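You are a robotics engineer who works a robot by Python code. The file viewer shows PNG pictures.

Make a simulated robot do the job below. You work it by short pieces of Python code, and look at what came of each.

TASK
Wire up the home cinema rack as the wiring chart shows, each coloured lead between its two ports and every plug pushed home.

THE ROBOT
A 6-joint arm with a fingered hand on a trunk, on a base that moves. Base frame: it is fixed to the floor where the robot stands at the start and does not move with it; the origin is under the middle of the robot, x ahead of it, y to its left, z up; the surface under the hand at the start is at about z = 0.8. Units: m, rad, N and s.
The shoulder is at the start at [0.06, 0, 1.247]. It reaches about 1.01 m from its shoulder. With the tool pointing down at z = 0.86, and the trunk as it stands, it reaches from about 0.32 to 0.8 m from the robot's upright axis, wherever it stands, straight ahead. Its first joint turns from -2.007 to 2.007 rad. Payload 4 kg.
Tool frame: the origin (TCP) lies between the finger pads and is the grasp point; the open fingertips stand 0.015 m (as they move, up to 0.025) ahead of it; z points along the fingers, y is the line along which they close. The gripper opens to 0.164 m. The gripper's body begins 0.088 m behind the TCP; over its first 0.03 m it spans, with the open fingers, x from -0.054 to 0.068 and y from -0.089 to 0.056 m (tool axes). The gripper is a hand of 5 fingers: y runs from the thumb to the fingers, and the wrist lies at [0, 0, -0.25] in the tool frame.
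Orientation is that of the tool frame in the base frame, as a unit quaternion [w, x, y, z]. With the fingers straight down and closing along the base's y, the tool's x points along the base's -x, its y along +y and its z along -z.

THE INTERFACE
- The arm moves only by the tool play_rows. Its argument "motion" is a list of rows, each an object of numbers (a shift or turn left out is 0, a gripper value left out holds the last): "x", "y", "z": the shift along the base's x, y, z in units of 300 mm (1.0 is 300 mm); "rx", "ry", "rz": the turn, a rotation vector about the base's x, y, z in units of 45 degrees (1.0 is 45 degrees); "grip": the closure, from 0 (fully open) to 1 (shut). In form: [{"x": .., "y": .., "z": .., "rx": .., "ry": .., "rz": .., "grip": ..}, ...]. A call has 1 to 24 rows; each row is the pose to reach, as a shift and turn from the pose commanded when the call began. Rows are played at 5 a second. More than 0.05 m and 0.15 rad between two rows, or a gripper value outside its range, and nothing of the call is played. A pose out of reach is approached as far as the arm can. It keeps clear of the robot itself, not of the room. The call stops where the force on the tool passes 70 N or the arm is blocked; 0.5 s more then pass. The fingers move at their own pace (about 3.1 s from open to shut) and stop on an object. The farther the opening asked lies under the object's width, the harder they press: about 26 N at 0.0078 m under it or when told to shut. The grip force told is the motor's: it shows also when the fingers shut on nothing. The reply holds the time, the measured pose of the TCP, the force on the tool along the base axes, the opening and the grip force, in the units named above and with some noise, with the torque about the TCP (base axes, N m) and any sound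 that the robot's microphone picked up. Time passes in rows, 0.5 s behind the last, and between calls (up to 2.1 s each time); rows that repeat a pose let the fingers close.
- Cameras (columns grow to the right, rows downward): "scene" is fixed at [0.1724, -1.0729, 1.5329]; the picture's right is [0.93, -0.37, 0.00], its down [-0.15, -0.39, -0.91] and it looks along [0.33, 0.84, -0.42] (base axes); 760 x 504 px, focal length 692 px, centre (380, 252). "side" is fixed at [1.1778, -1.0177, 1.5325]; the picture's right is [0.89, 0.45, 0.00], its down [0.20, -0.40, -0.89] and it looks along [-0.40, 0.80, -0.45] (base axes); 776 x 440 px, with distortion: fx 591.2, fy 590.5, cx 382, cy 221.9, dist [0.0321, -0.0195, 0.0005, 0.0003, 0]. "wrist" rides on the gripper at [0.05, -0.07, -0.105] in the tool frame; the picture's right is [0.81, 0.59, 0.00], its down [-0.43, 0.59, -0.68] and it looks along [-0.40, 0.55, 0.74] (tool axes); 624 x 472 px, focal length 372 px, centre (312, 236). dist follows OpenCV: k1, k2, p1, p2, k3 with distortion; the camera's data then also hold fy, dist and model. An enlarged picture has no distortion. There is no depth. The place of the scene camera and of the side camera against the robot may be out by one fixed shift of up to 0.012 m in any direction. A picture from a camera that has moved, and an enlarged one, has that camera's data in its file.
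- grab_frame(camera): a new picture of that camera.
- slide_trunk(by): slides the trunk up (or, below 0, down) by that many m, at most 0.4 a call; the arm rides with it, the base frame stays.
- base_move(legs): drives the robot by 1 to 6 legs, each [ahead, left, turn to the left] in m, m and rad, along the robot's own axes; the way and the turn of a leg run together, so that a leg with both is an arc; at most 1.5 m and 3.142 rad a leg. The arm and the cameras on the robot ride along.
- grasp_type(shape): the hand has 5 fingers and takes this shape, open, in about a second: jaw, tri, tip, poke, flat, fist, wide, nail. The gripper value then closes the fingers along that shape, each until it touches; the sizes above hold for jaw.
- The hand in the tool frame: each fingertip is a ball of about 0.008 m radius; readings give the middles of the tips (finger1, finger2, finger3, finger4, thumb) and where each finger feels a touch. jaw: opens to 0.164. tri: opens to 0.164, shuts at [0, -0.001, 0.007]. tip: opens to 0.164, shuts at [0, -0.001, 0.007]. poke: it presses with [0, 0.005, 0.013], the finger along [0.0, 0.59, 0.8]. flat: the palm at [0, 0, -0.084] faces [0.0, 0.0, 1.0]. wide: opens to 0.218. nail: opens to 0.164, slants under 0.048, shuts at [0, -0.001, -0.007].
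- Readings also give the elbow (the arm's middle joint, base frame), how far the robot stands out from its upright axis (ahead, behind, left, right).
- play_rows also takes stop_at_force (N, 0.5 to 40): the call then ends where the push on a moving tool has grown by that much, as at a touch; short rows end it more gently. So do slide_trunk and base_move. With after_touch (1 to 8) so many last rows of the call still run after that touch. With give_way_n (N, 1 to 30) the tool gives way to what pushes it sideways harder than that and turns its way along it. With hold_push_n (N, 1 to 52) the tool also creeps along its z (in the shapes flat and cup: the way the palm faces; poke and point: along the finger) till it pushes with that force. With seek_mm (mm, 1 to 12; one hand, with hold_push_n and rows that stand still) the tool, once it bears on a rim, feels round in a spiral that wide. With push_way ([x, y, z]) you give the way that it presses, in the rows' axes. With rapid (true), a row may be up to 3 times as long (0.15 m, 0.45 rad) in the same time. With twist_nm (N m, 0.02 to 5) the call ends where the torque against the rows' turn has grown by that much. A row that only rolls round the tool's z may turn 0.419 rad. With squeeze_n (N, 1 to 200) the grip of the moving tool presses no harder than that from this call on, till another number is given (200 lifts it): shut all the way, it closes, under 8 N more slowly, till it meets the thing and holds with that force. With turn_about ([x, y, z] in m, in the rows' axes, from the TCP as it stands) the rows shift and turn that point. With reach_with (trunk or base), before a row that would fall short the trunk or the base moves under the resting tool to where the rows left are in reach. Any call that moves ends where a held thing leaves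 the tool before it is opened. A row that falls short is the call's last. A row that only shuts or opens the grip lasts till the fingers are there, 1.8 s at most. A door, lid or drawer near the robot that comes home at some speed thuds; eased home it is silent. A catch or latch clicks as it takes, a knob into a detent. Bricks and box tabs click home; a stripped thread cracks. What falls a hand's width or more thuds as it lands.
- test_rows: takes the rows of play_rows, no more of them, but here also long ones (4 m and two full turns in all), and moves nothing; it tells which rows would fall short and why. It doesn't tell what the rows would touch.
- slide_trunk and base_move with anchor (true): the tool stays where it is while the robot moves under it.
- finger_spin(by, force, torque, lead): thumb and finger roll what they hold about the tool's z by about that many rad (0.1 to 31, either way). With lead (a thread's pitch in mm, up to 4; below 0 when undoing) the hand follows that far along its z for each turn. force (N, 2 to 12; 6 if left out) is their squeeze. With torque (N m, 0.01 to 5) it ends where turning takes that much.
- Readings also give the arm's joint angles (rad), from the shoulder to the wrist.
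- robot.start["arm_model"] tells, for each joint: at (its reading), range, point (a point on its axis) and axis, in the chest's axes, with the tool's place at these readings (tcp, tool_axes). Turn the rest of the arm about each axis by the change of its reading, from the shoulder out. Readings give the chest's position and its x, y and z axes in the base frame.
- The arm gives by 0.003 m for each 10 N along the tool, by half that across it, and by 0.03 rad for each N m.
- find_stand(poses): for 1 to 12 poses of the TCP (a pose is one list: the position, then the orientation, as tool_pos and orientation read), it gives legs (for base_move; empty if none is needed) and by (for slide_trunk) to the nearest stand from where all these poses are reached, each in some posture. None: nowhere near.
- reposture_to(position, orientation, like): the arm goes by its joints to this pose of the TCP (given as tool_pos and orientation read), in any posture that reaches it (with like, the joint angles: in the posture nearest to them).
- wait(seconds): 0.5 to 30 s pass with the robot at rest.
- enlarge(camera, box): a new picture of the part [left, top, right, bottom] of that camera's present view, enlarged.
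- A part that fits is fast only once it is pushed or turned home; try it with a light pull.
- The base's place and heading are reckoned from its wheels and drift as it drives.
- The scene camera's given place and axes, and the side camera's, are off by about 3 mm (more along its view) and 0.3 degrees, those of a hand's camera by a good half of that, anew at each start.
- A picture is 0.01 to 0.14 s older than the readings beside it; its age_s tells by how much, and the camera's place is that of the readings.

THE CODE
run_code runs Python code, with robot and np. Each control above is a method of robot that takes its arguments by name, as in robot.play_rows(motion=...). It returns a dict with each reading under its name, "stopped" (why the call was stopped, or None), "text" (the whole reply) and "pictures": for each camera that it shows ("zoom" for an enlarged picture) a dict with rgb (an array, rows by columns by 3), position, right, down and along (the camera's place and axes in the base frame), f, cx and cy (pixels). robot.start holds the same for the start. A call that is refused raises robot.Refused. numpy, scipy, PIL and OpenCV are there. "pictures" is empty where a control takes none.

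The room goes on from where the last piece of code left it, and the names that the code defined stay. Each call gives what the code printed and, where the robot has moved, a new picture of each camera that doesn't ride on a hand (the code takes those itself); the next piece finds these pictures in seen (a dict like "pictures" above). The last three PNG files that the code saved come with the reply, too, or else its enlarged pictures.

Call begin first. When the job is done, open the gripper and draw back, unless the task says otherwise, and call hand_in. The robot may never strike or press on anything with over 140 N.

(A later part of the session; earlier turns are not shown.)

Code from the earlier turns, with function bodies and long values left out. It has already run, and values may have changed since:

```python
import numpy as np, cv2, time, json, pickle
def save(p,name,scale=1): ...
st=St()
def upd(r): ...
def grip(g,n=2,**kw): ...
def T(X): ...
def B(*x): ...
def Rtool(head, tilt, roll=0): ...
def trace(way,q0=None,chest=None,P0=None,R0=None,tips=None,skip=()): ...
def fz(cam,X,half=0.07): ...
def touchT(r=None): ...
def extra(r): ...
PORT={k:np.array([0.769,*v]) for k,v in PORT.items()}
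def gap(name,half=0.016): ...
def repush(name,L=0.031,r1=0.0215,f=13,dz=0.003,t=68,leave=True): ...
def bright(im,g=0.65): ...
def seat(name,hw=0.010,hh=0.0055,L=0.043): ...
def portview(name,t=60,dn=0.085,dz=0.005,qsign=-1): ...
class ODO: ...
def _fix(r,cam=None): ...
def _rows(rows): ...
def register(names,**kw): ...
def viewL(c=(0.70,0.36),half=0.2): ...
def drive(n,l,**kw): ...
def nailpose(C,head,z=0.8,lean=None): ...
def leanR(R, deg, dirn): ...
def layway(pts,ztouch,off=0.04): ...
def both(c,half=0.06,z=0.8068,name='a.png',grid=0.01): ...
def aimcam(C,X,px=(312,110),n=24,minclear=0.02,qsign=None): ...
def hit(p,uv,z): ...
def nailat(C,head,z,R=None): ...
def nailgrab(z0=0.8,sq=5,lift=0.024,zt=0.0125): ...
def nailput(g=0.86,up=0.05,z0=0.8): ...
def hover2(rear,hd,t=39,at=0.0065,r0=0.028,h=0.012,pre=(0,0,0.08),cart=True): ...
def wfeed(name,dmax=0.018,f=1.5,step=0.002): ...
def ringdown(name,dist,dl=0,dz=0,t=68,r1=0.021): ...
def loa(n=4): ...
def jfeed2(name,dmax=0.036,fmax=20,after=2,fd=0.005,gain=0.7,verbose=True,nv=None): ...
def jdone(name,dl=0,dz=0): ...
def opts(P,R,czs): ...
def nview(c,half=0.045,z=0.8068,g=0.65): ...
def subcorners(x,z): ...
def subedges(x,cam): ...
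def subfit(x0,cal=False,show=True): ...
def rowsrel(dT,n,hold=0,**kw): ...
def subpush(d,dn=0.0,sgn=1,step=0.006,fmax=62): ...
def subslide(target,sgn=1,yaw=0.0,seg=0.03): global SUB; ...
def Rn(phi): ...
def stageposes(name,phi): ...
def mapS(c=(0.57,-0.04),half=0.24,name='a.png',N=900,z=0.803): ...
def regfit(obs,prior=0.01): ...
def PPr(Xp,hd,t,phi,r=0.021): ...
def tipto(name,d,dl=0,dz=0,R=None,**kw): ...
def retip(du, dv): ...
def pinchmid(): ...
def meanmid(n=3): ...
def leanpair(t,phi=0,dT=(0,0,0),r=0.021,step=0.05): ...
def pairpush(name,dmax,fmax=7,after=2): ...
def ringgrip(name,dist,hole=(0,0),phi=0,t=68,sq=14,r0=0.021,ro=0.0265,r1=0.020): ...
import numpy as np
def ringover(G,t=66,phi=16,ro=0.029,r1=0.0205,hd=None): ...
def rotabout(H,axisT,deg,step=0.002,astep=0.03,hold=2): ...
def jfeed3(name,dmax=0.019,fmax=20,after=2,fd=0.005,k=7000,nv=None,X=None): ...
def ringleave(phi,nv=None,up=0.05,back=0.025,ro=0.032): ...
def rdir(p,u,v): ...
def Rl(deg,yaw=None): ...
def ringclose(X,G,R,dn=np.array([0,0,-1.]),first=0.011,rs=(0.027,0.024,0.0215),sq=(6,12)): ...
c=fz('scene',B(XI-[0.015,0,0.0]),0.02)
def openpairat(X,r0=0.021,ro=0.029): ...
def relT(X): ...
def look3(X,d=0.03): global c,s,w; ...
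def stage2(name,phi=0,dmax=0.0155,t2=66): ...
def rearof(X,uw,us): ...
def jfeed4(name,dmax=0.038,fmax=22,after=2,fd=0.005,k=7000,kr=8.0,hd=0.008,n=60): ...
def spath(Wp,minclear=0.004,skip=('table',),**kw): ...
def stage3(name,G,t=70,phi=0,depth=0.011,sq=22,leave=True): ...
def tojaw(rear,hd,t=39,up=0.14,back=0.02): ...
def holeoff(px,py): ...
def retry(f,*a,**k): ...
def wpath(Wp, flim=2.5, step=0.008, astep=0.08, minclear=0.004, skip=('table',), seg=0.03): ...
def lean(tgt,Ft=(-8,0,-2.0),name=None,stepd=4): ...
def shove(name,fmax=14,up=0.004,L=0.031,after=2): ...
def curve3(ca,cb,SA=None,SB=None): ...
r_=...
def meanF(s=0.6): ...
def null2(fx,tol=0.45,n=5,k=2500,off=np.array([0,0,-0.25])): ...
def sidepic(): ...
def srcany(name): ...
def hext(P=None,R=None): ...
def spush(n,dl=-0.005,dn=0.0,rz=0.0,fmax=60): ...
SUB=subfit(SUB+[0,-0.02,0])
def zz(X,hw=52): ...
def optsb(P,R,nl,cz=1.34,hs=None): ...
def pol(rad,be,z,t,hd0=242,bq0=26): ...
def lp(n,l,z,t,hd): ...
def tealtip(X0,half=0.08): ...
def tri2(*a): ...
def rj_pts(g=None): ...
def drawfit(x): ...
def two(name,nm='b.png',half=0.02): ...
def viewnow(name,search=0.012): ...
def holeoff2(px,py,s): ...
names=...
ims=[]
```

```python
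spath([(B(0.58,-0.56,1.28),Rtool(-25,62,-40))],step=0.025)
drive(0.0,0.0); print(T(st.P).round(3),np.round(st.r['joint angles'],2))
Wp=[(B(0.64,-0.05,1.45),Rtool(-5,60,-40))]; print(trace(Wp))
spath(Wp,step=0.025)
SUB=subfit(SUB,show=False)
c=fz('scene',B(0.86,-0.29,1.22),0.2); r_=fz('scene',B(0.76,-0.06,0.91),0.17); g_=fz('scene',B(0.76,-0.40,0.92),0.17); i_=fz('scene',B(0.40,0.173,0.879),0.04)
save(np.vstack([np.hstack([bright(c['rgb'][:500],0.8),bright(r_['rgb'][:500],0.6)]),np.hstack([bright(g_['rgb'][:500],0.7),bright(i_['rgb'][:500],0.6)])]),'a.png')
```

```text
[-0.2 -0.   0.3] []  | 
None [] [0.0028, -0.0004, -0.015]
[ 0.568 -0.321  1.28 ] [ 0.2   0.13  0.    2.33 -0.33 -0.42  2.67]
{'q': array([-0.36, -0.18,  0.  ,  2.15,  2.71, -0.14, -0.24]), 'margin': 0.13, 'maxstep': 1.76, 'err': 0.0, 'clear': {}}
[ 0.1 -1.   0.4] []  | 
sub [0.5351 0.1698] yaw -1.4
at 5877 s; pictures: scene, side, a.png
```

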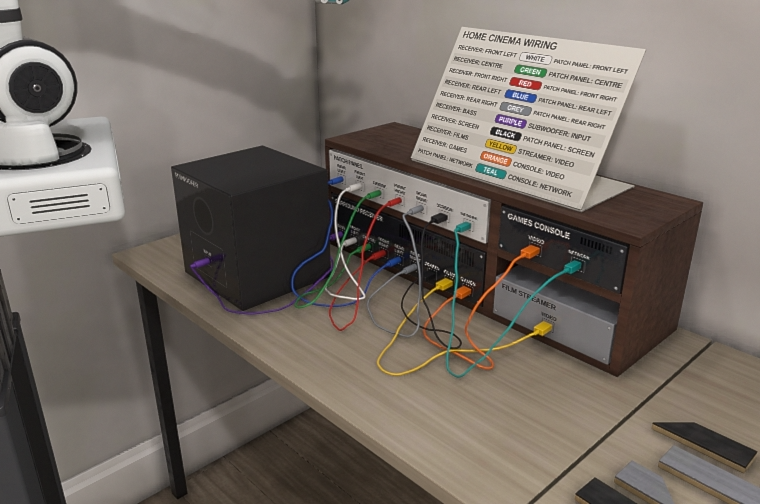

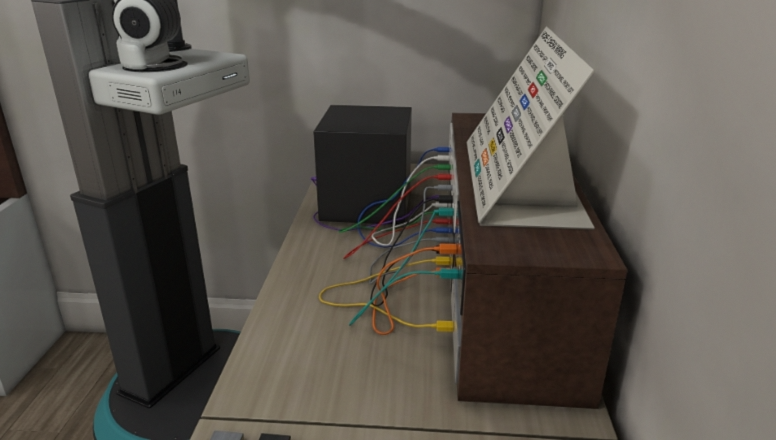

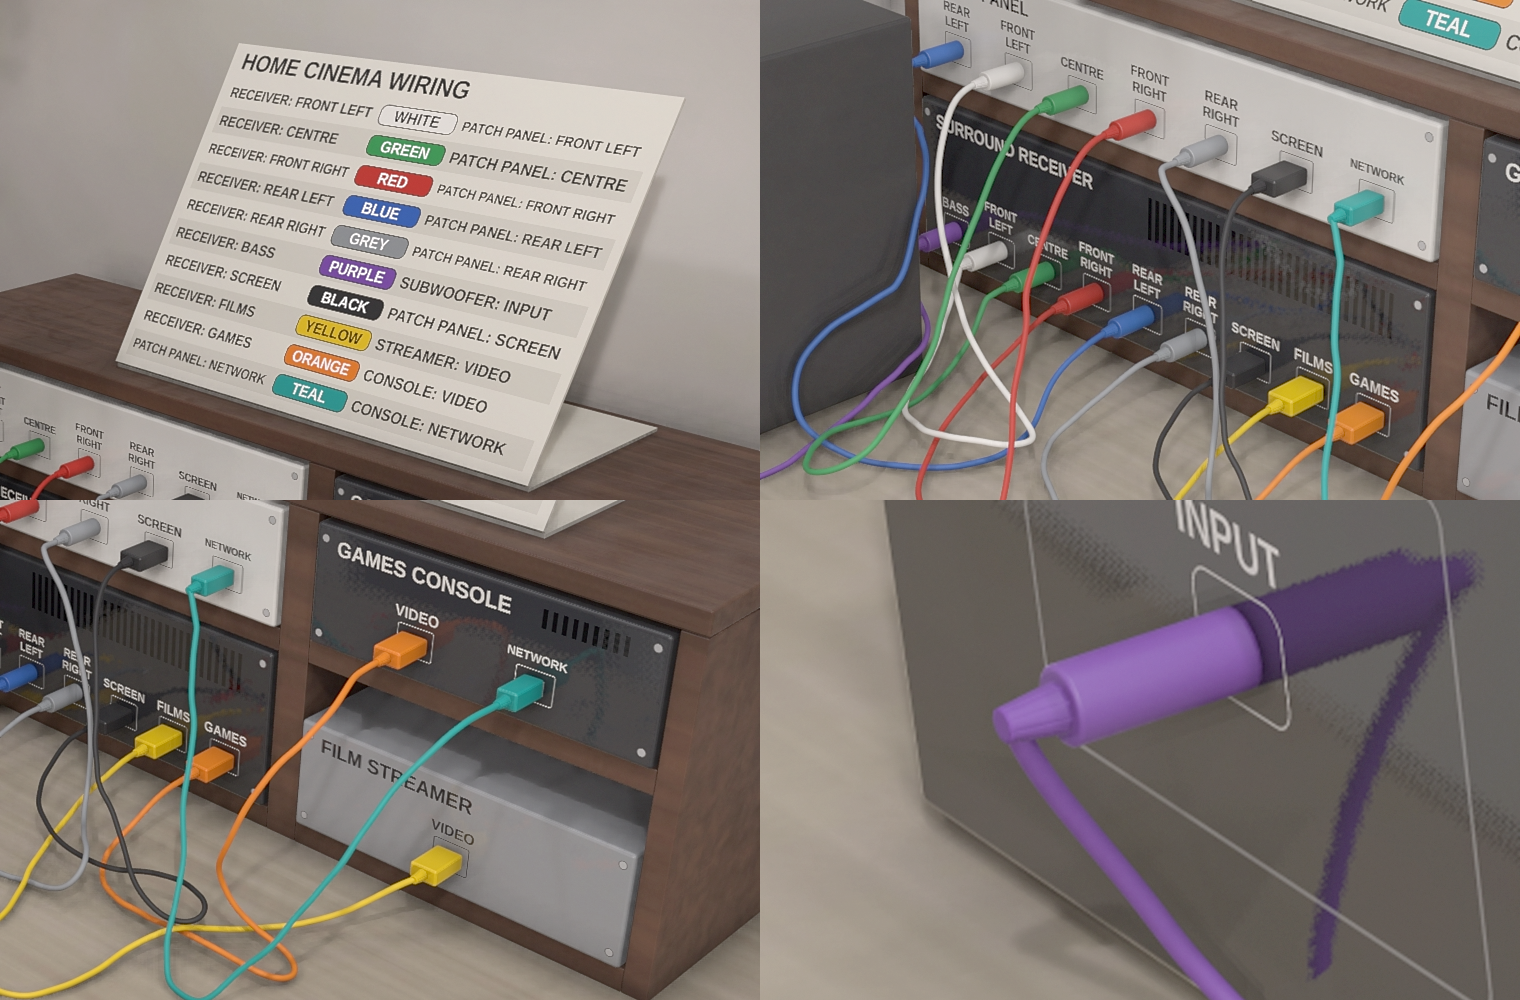

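```python
ims=[fz('scene',B(0.412,0.173,0.879),0.016),fz('scene',B(PORT['rFR']-[0.006,0,0]),0.016),fz('scene',B(PORT['rBASS']-[0.006,0,0]),0.016),fz('scene',B(PORT['rC']-[0.006,0,0]),0.016)]
save(np.vstack([np.hstack([bright(p['rgb'][:500],0.55) for p in ims[:2]]),np.hstack([bright(p['rgb'][:500],0.55) for p in ims[2:]])]),'a.png')
s0=robot.start['pictures']; s1={c:robot.grab_frame(camera=c)['pictures'][c] for c in ('scene','side')}
save(np.vstack([np.hstack([s0['scene']['rgb'],s1['scene']['rgb']]),np.hstack([s0['side']['rgb'][:,:760],s1['side']['rgb'][:,:760]])]),'b.png')
```

```text
at 5877 s; pictures: a.png, b.png
```

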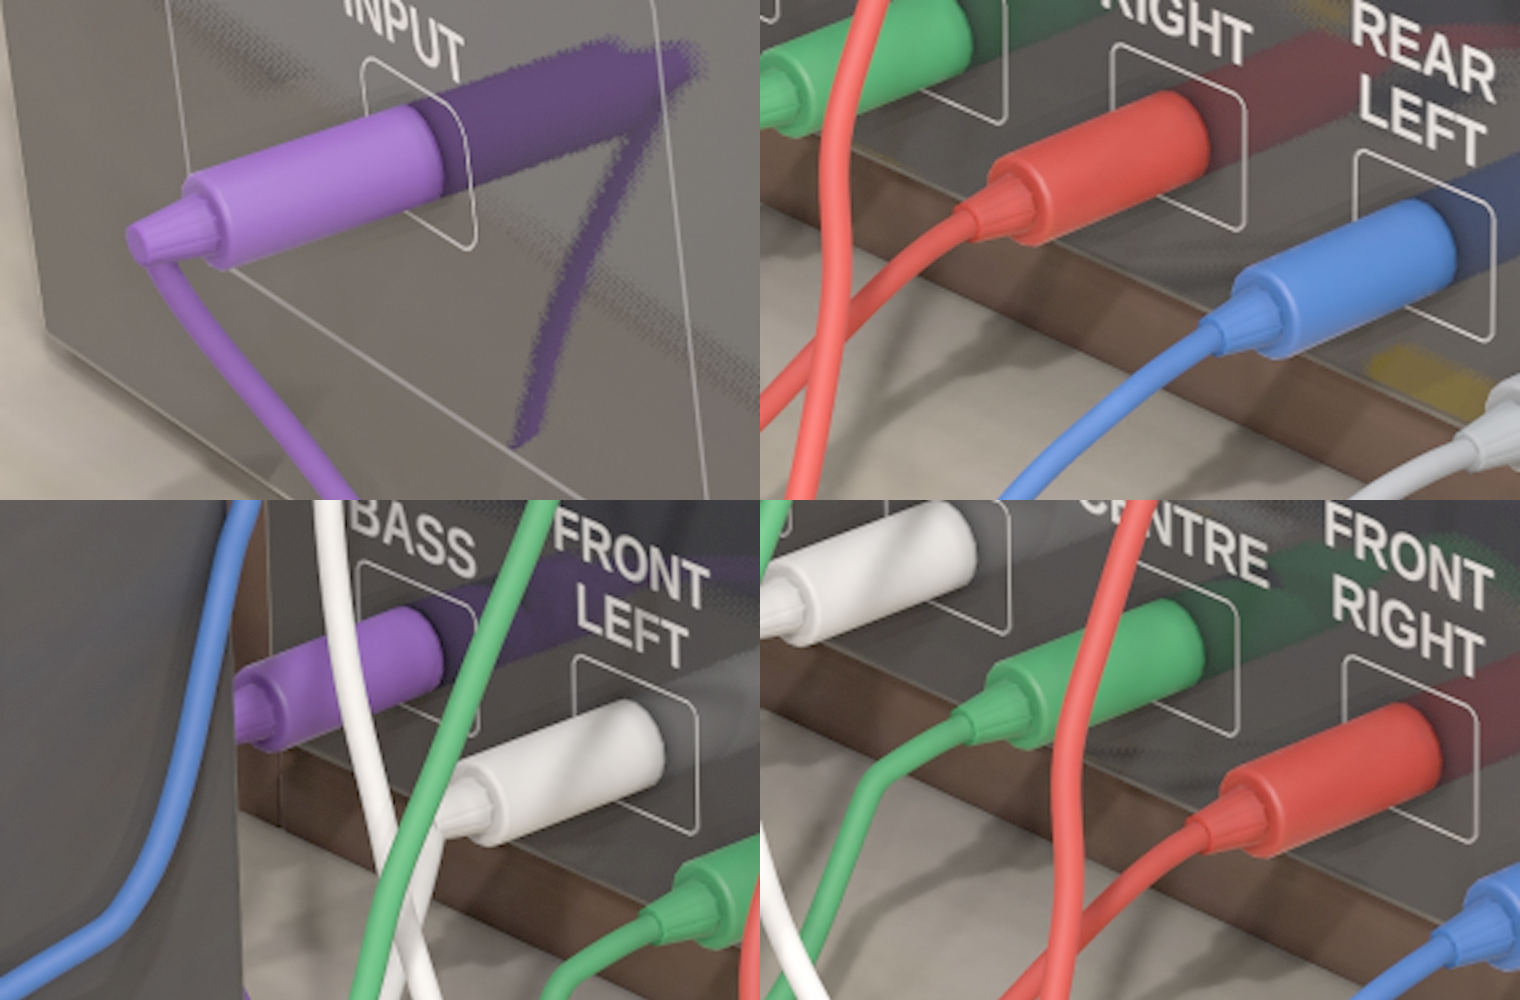

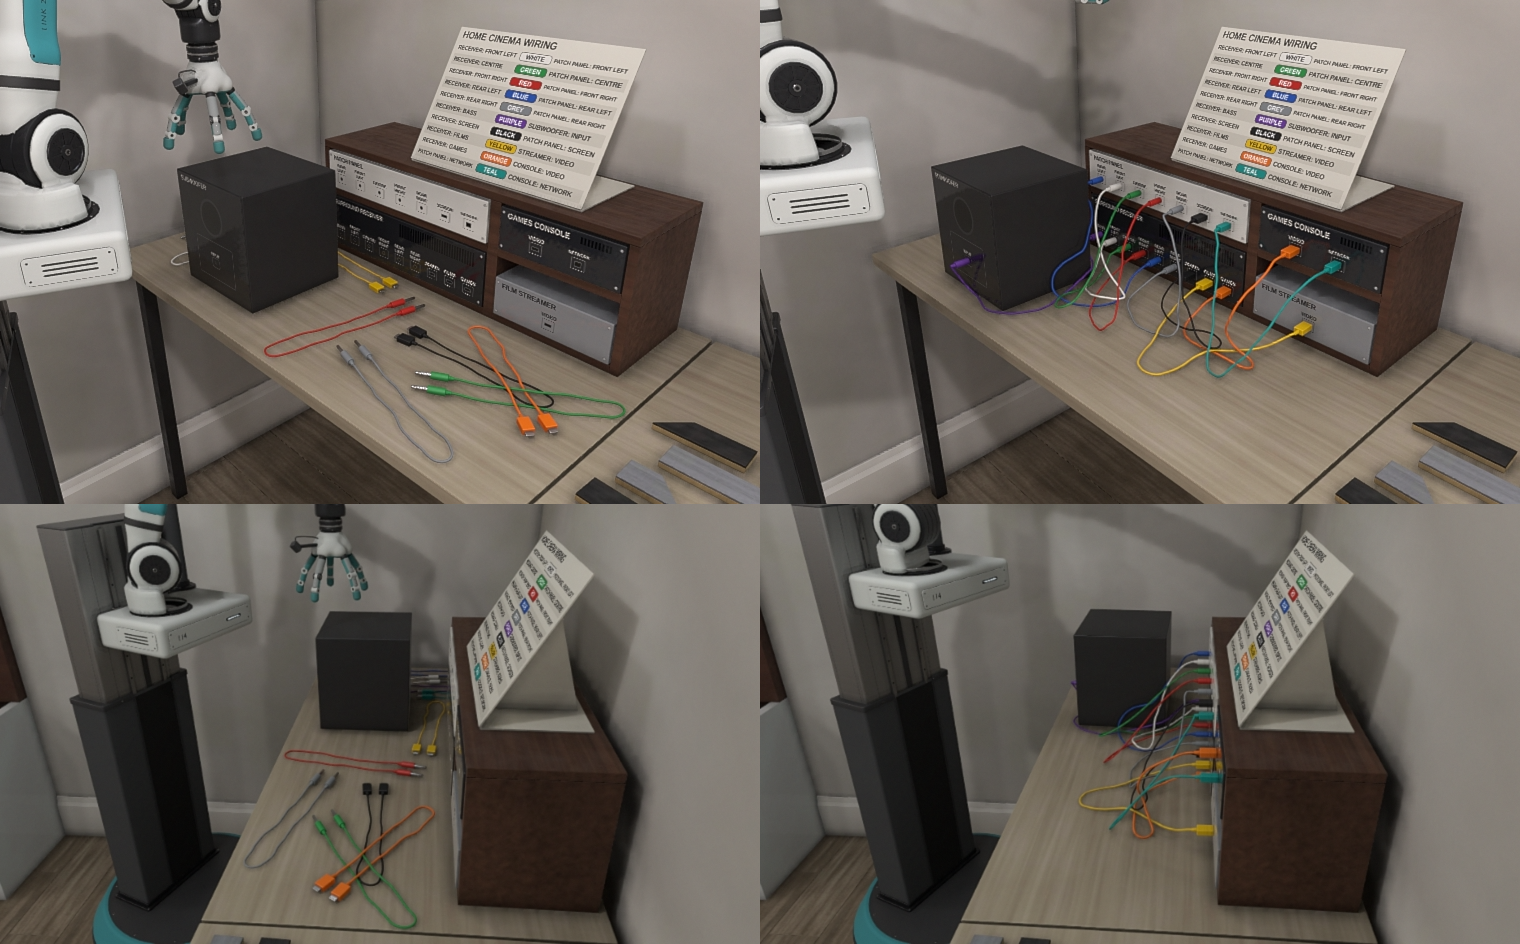

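```python
drive(-0.15,0.0); grip(0.0,3,squeeze_n=200); r=upd(robot.wait(seconds=10)); print(r['opening'],T(st.P).round(3),touchT(),extra(r))
z=fz('side',B(0.745,-0.15,0.93),0.11); z2=fz('scene',B(0.65,-0.15,0.9),0.36)
save(np.hstack([bright(z['rgb'][:440],0.65),bright(z2['rgb'][30:470],0.7)]),'a.png')
```

```text
None [] [-0.1399, -0.0535, -0.016]
0.1632 [ 0.486 -0.052  1.45 ] {} []
at 5892 s; pictures: scene, side, a.png
```

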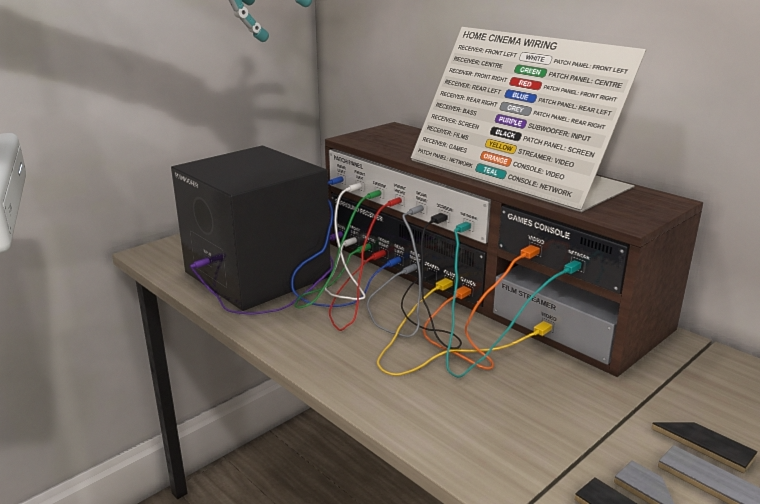

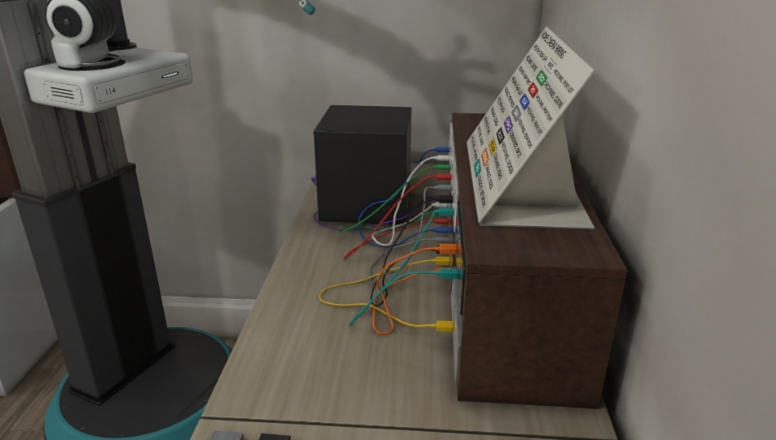

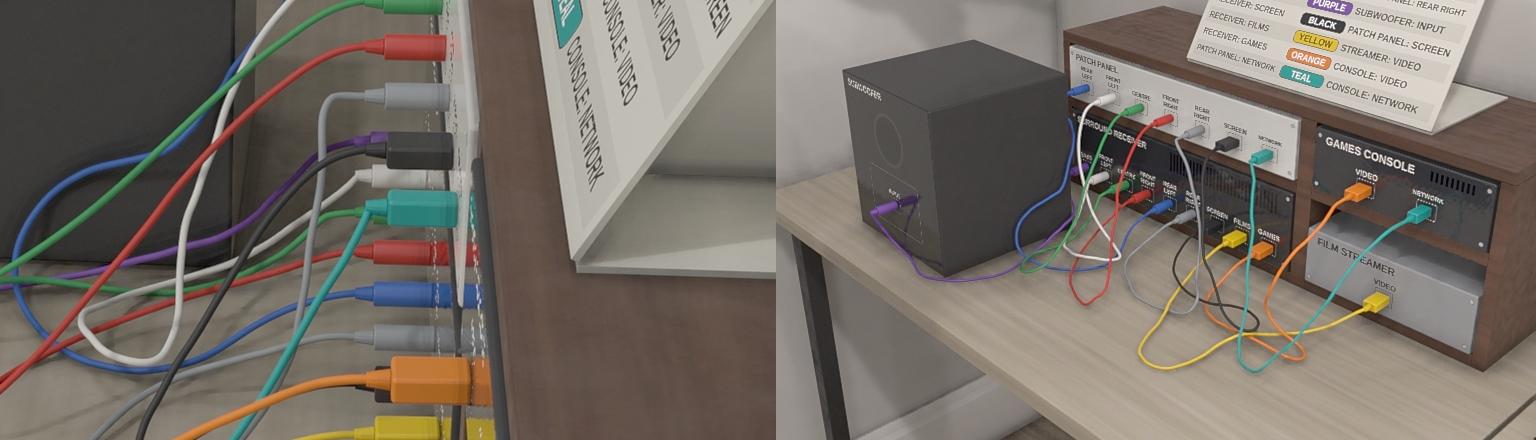

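Request:
hand_in()

```text
Handed in.
```

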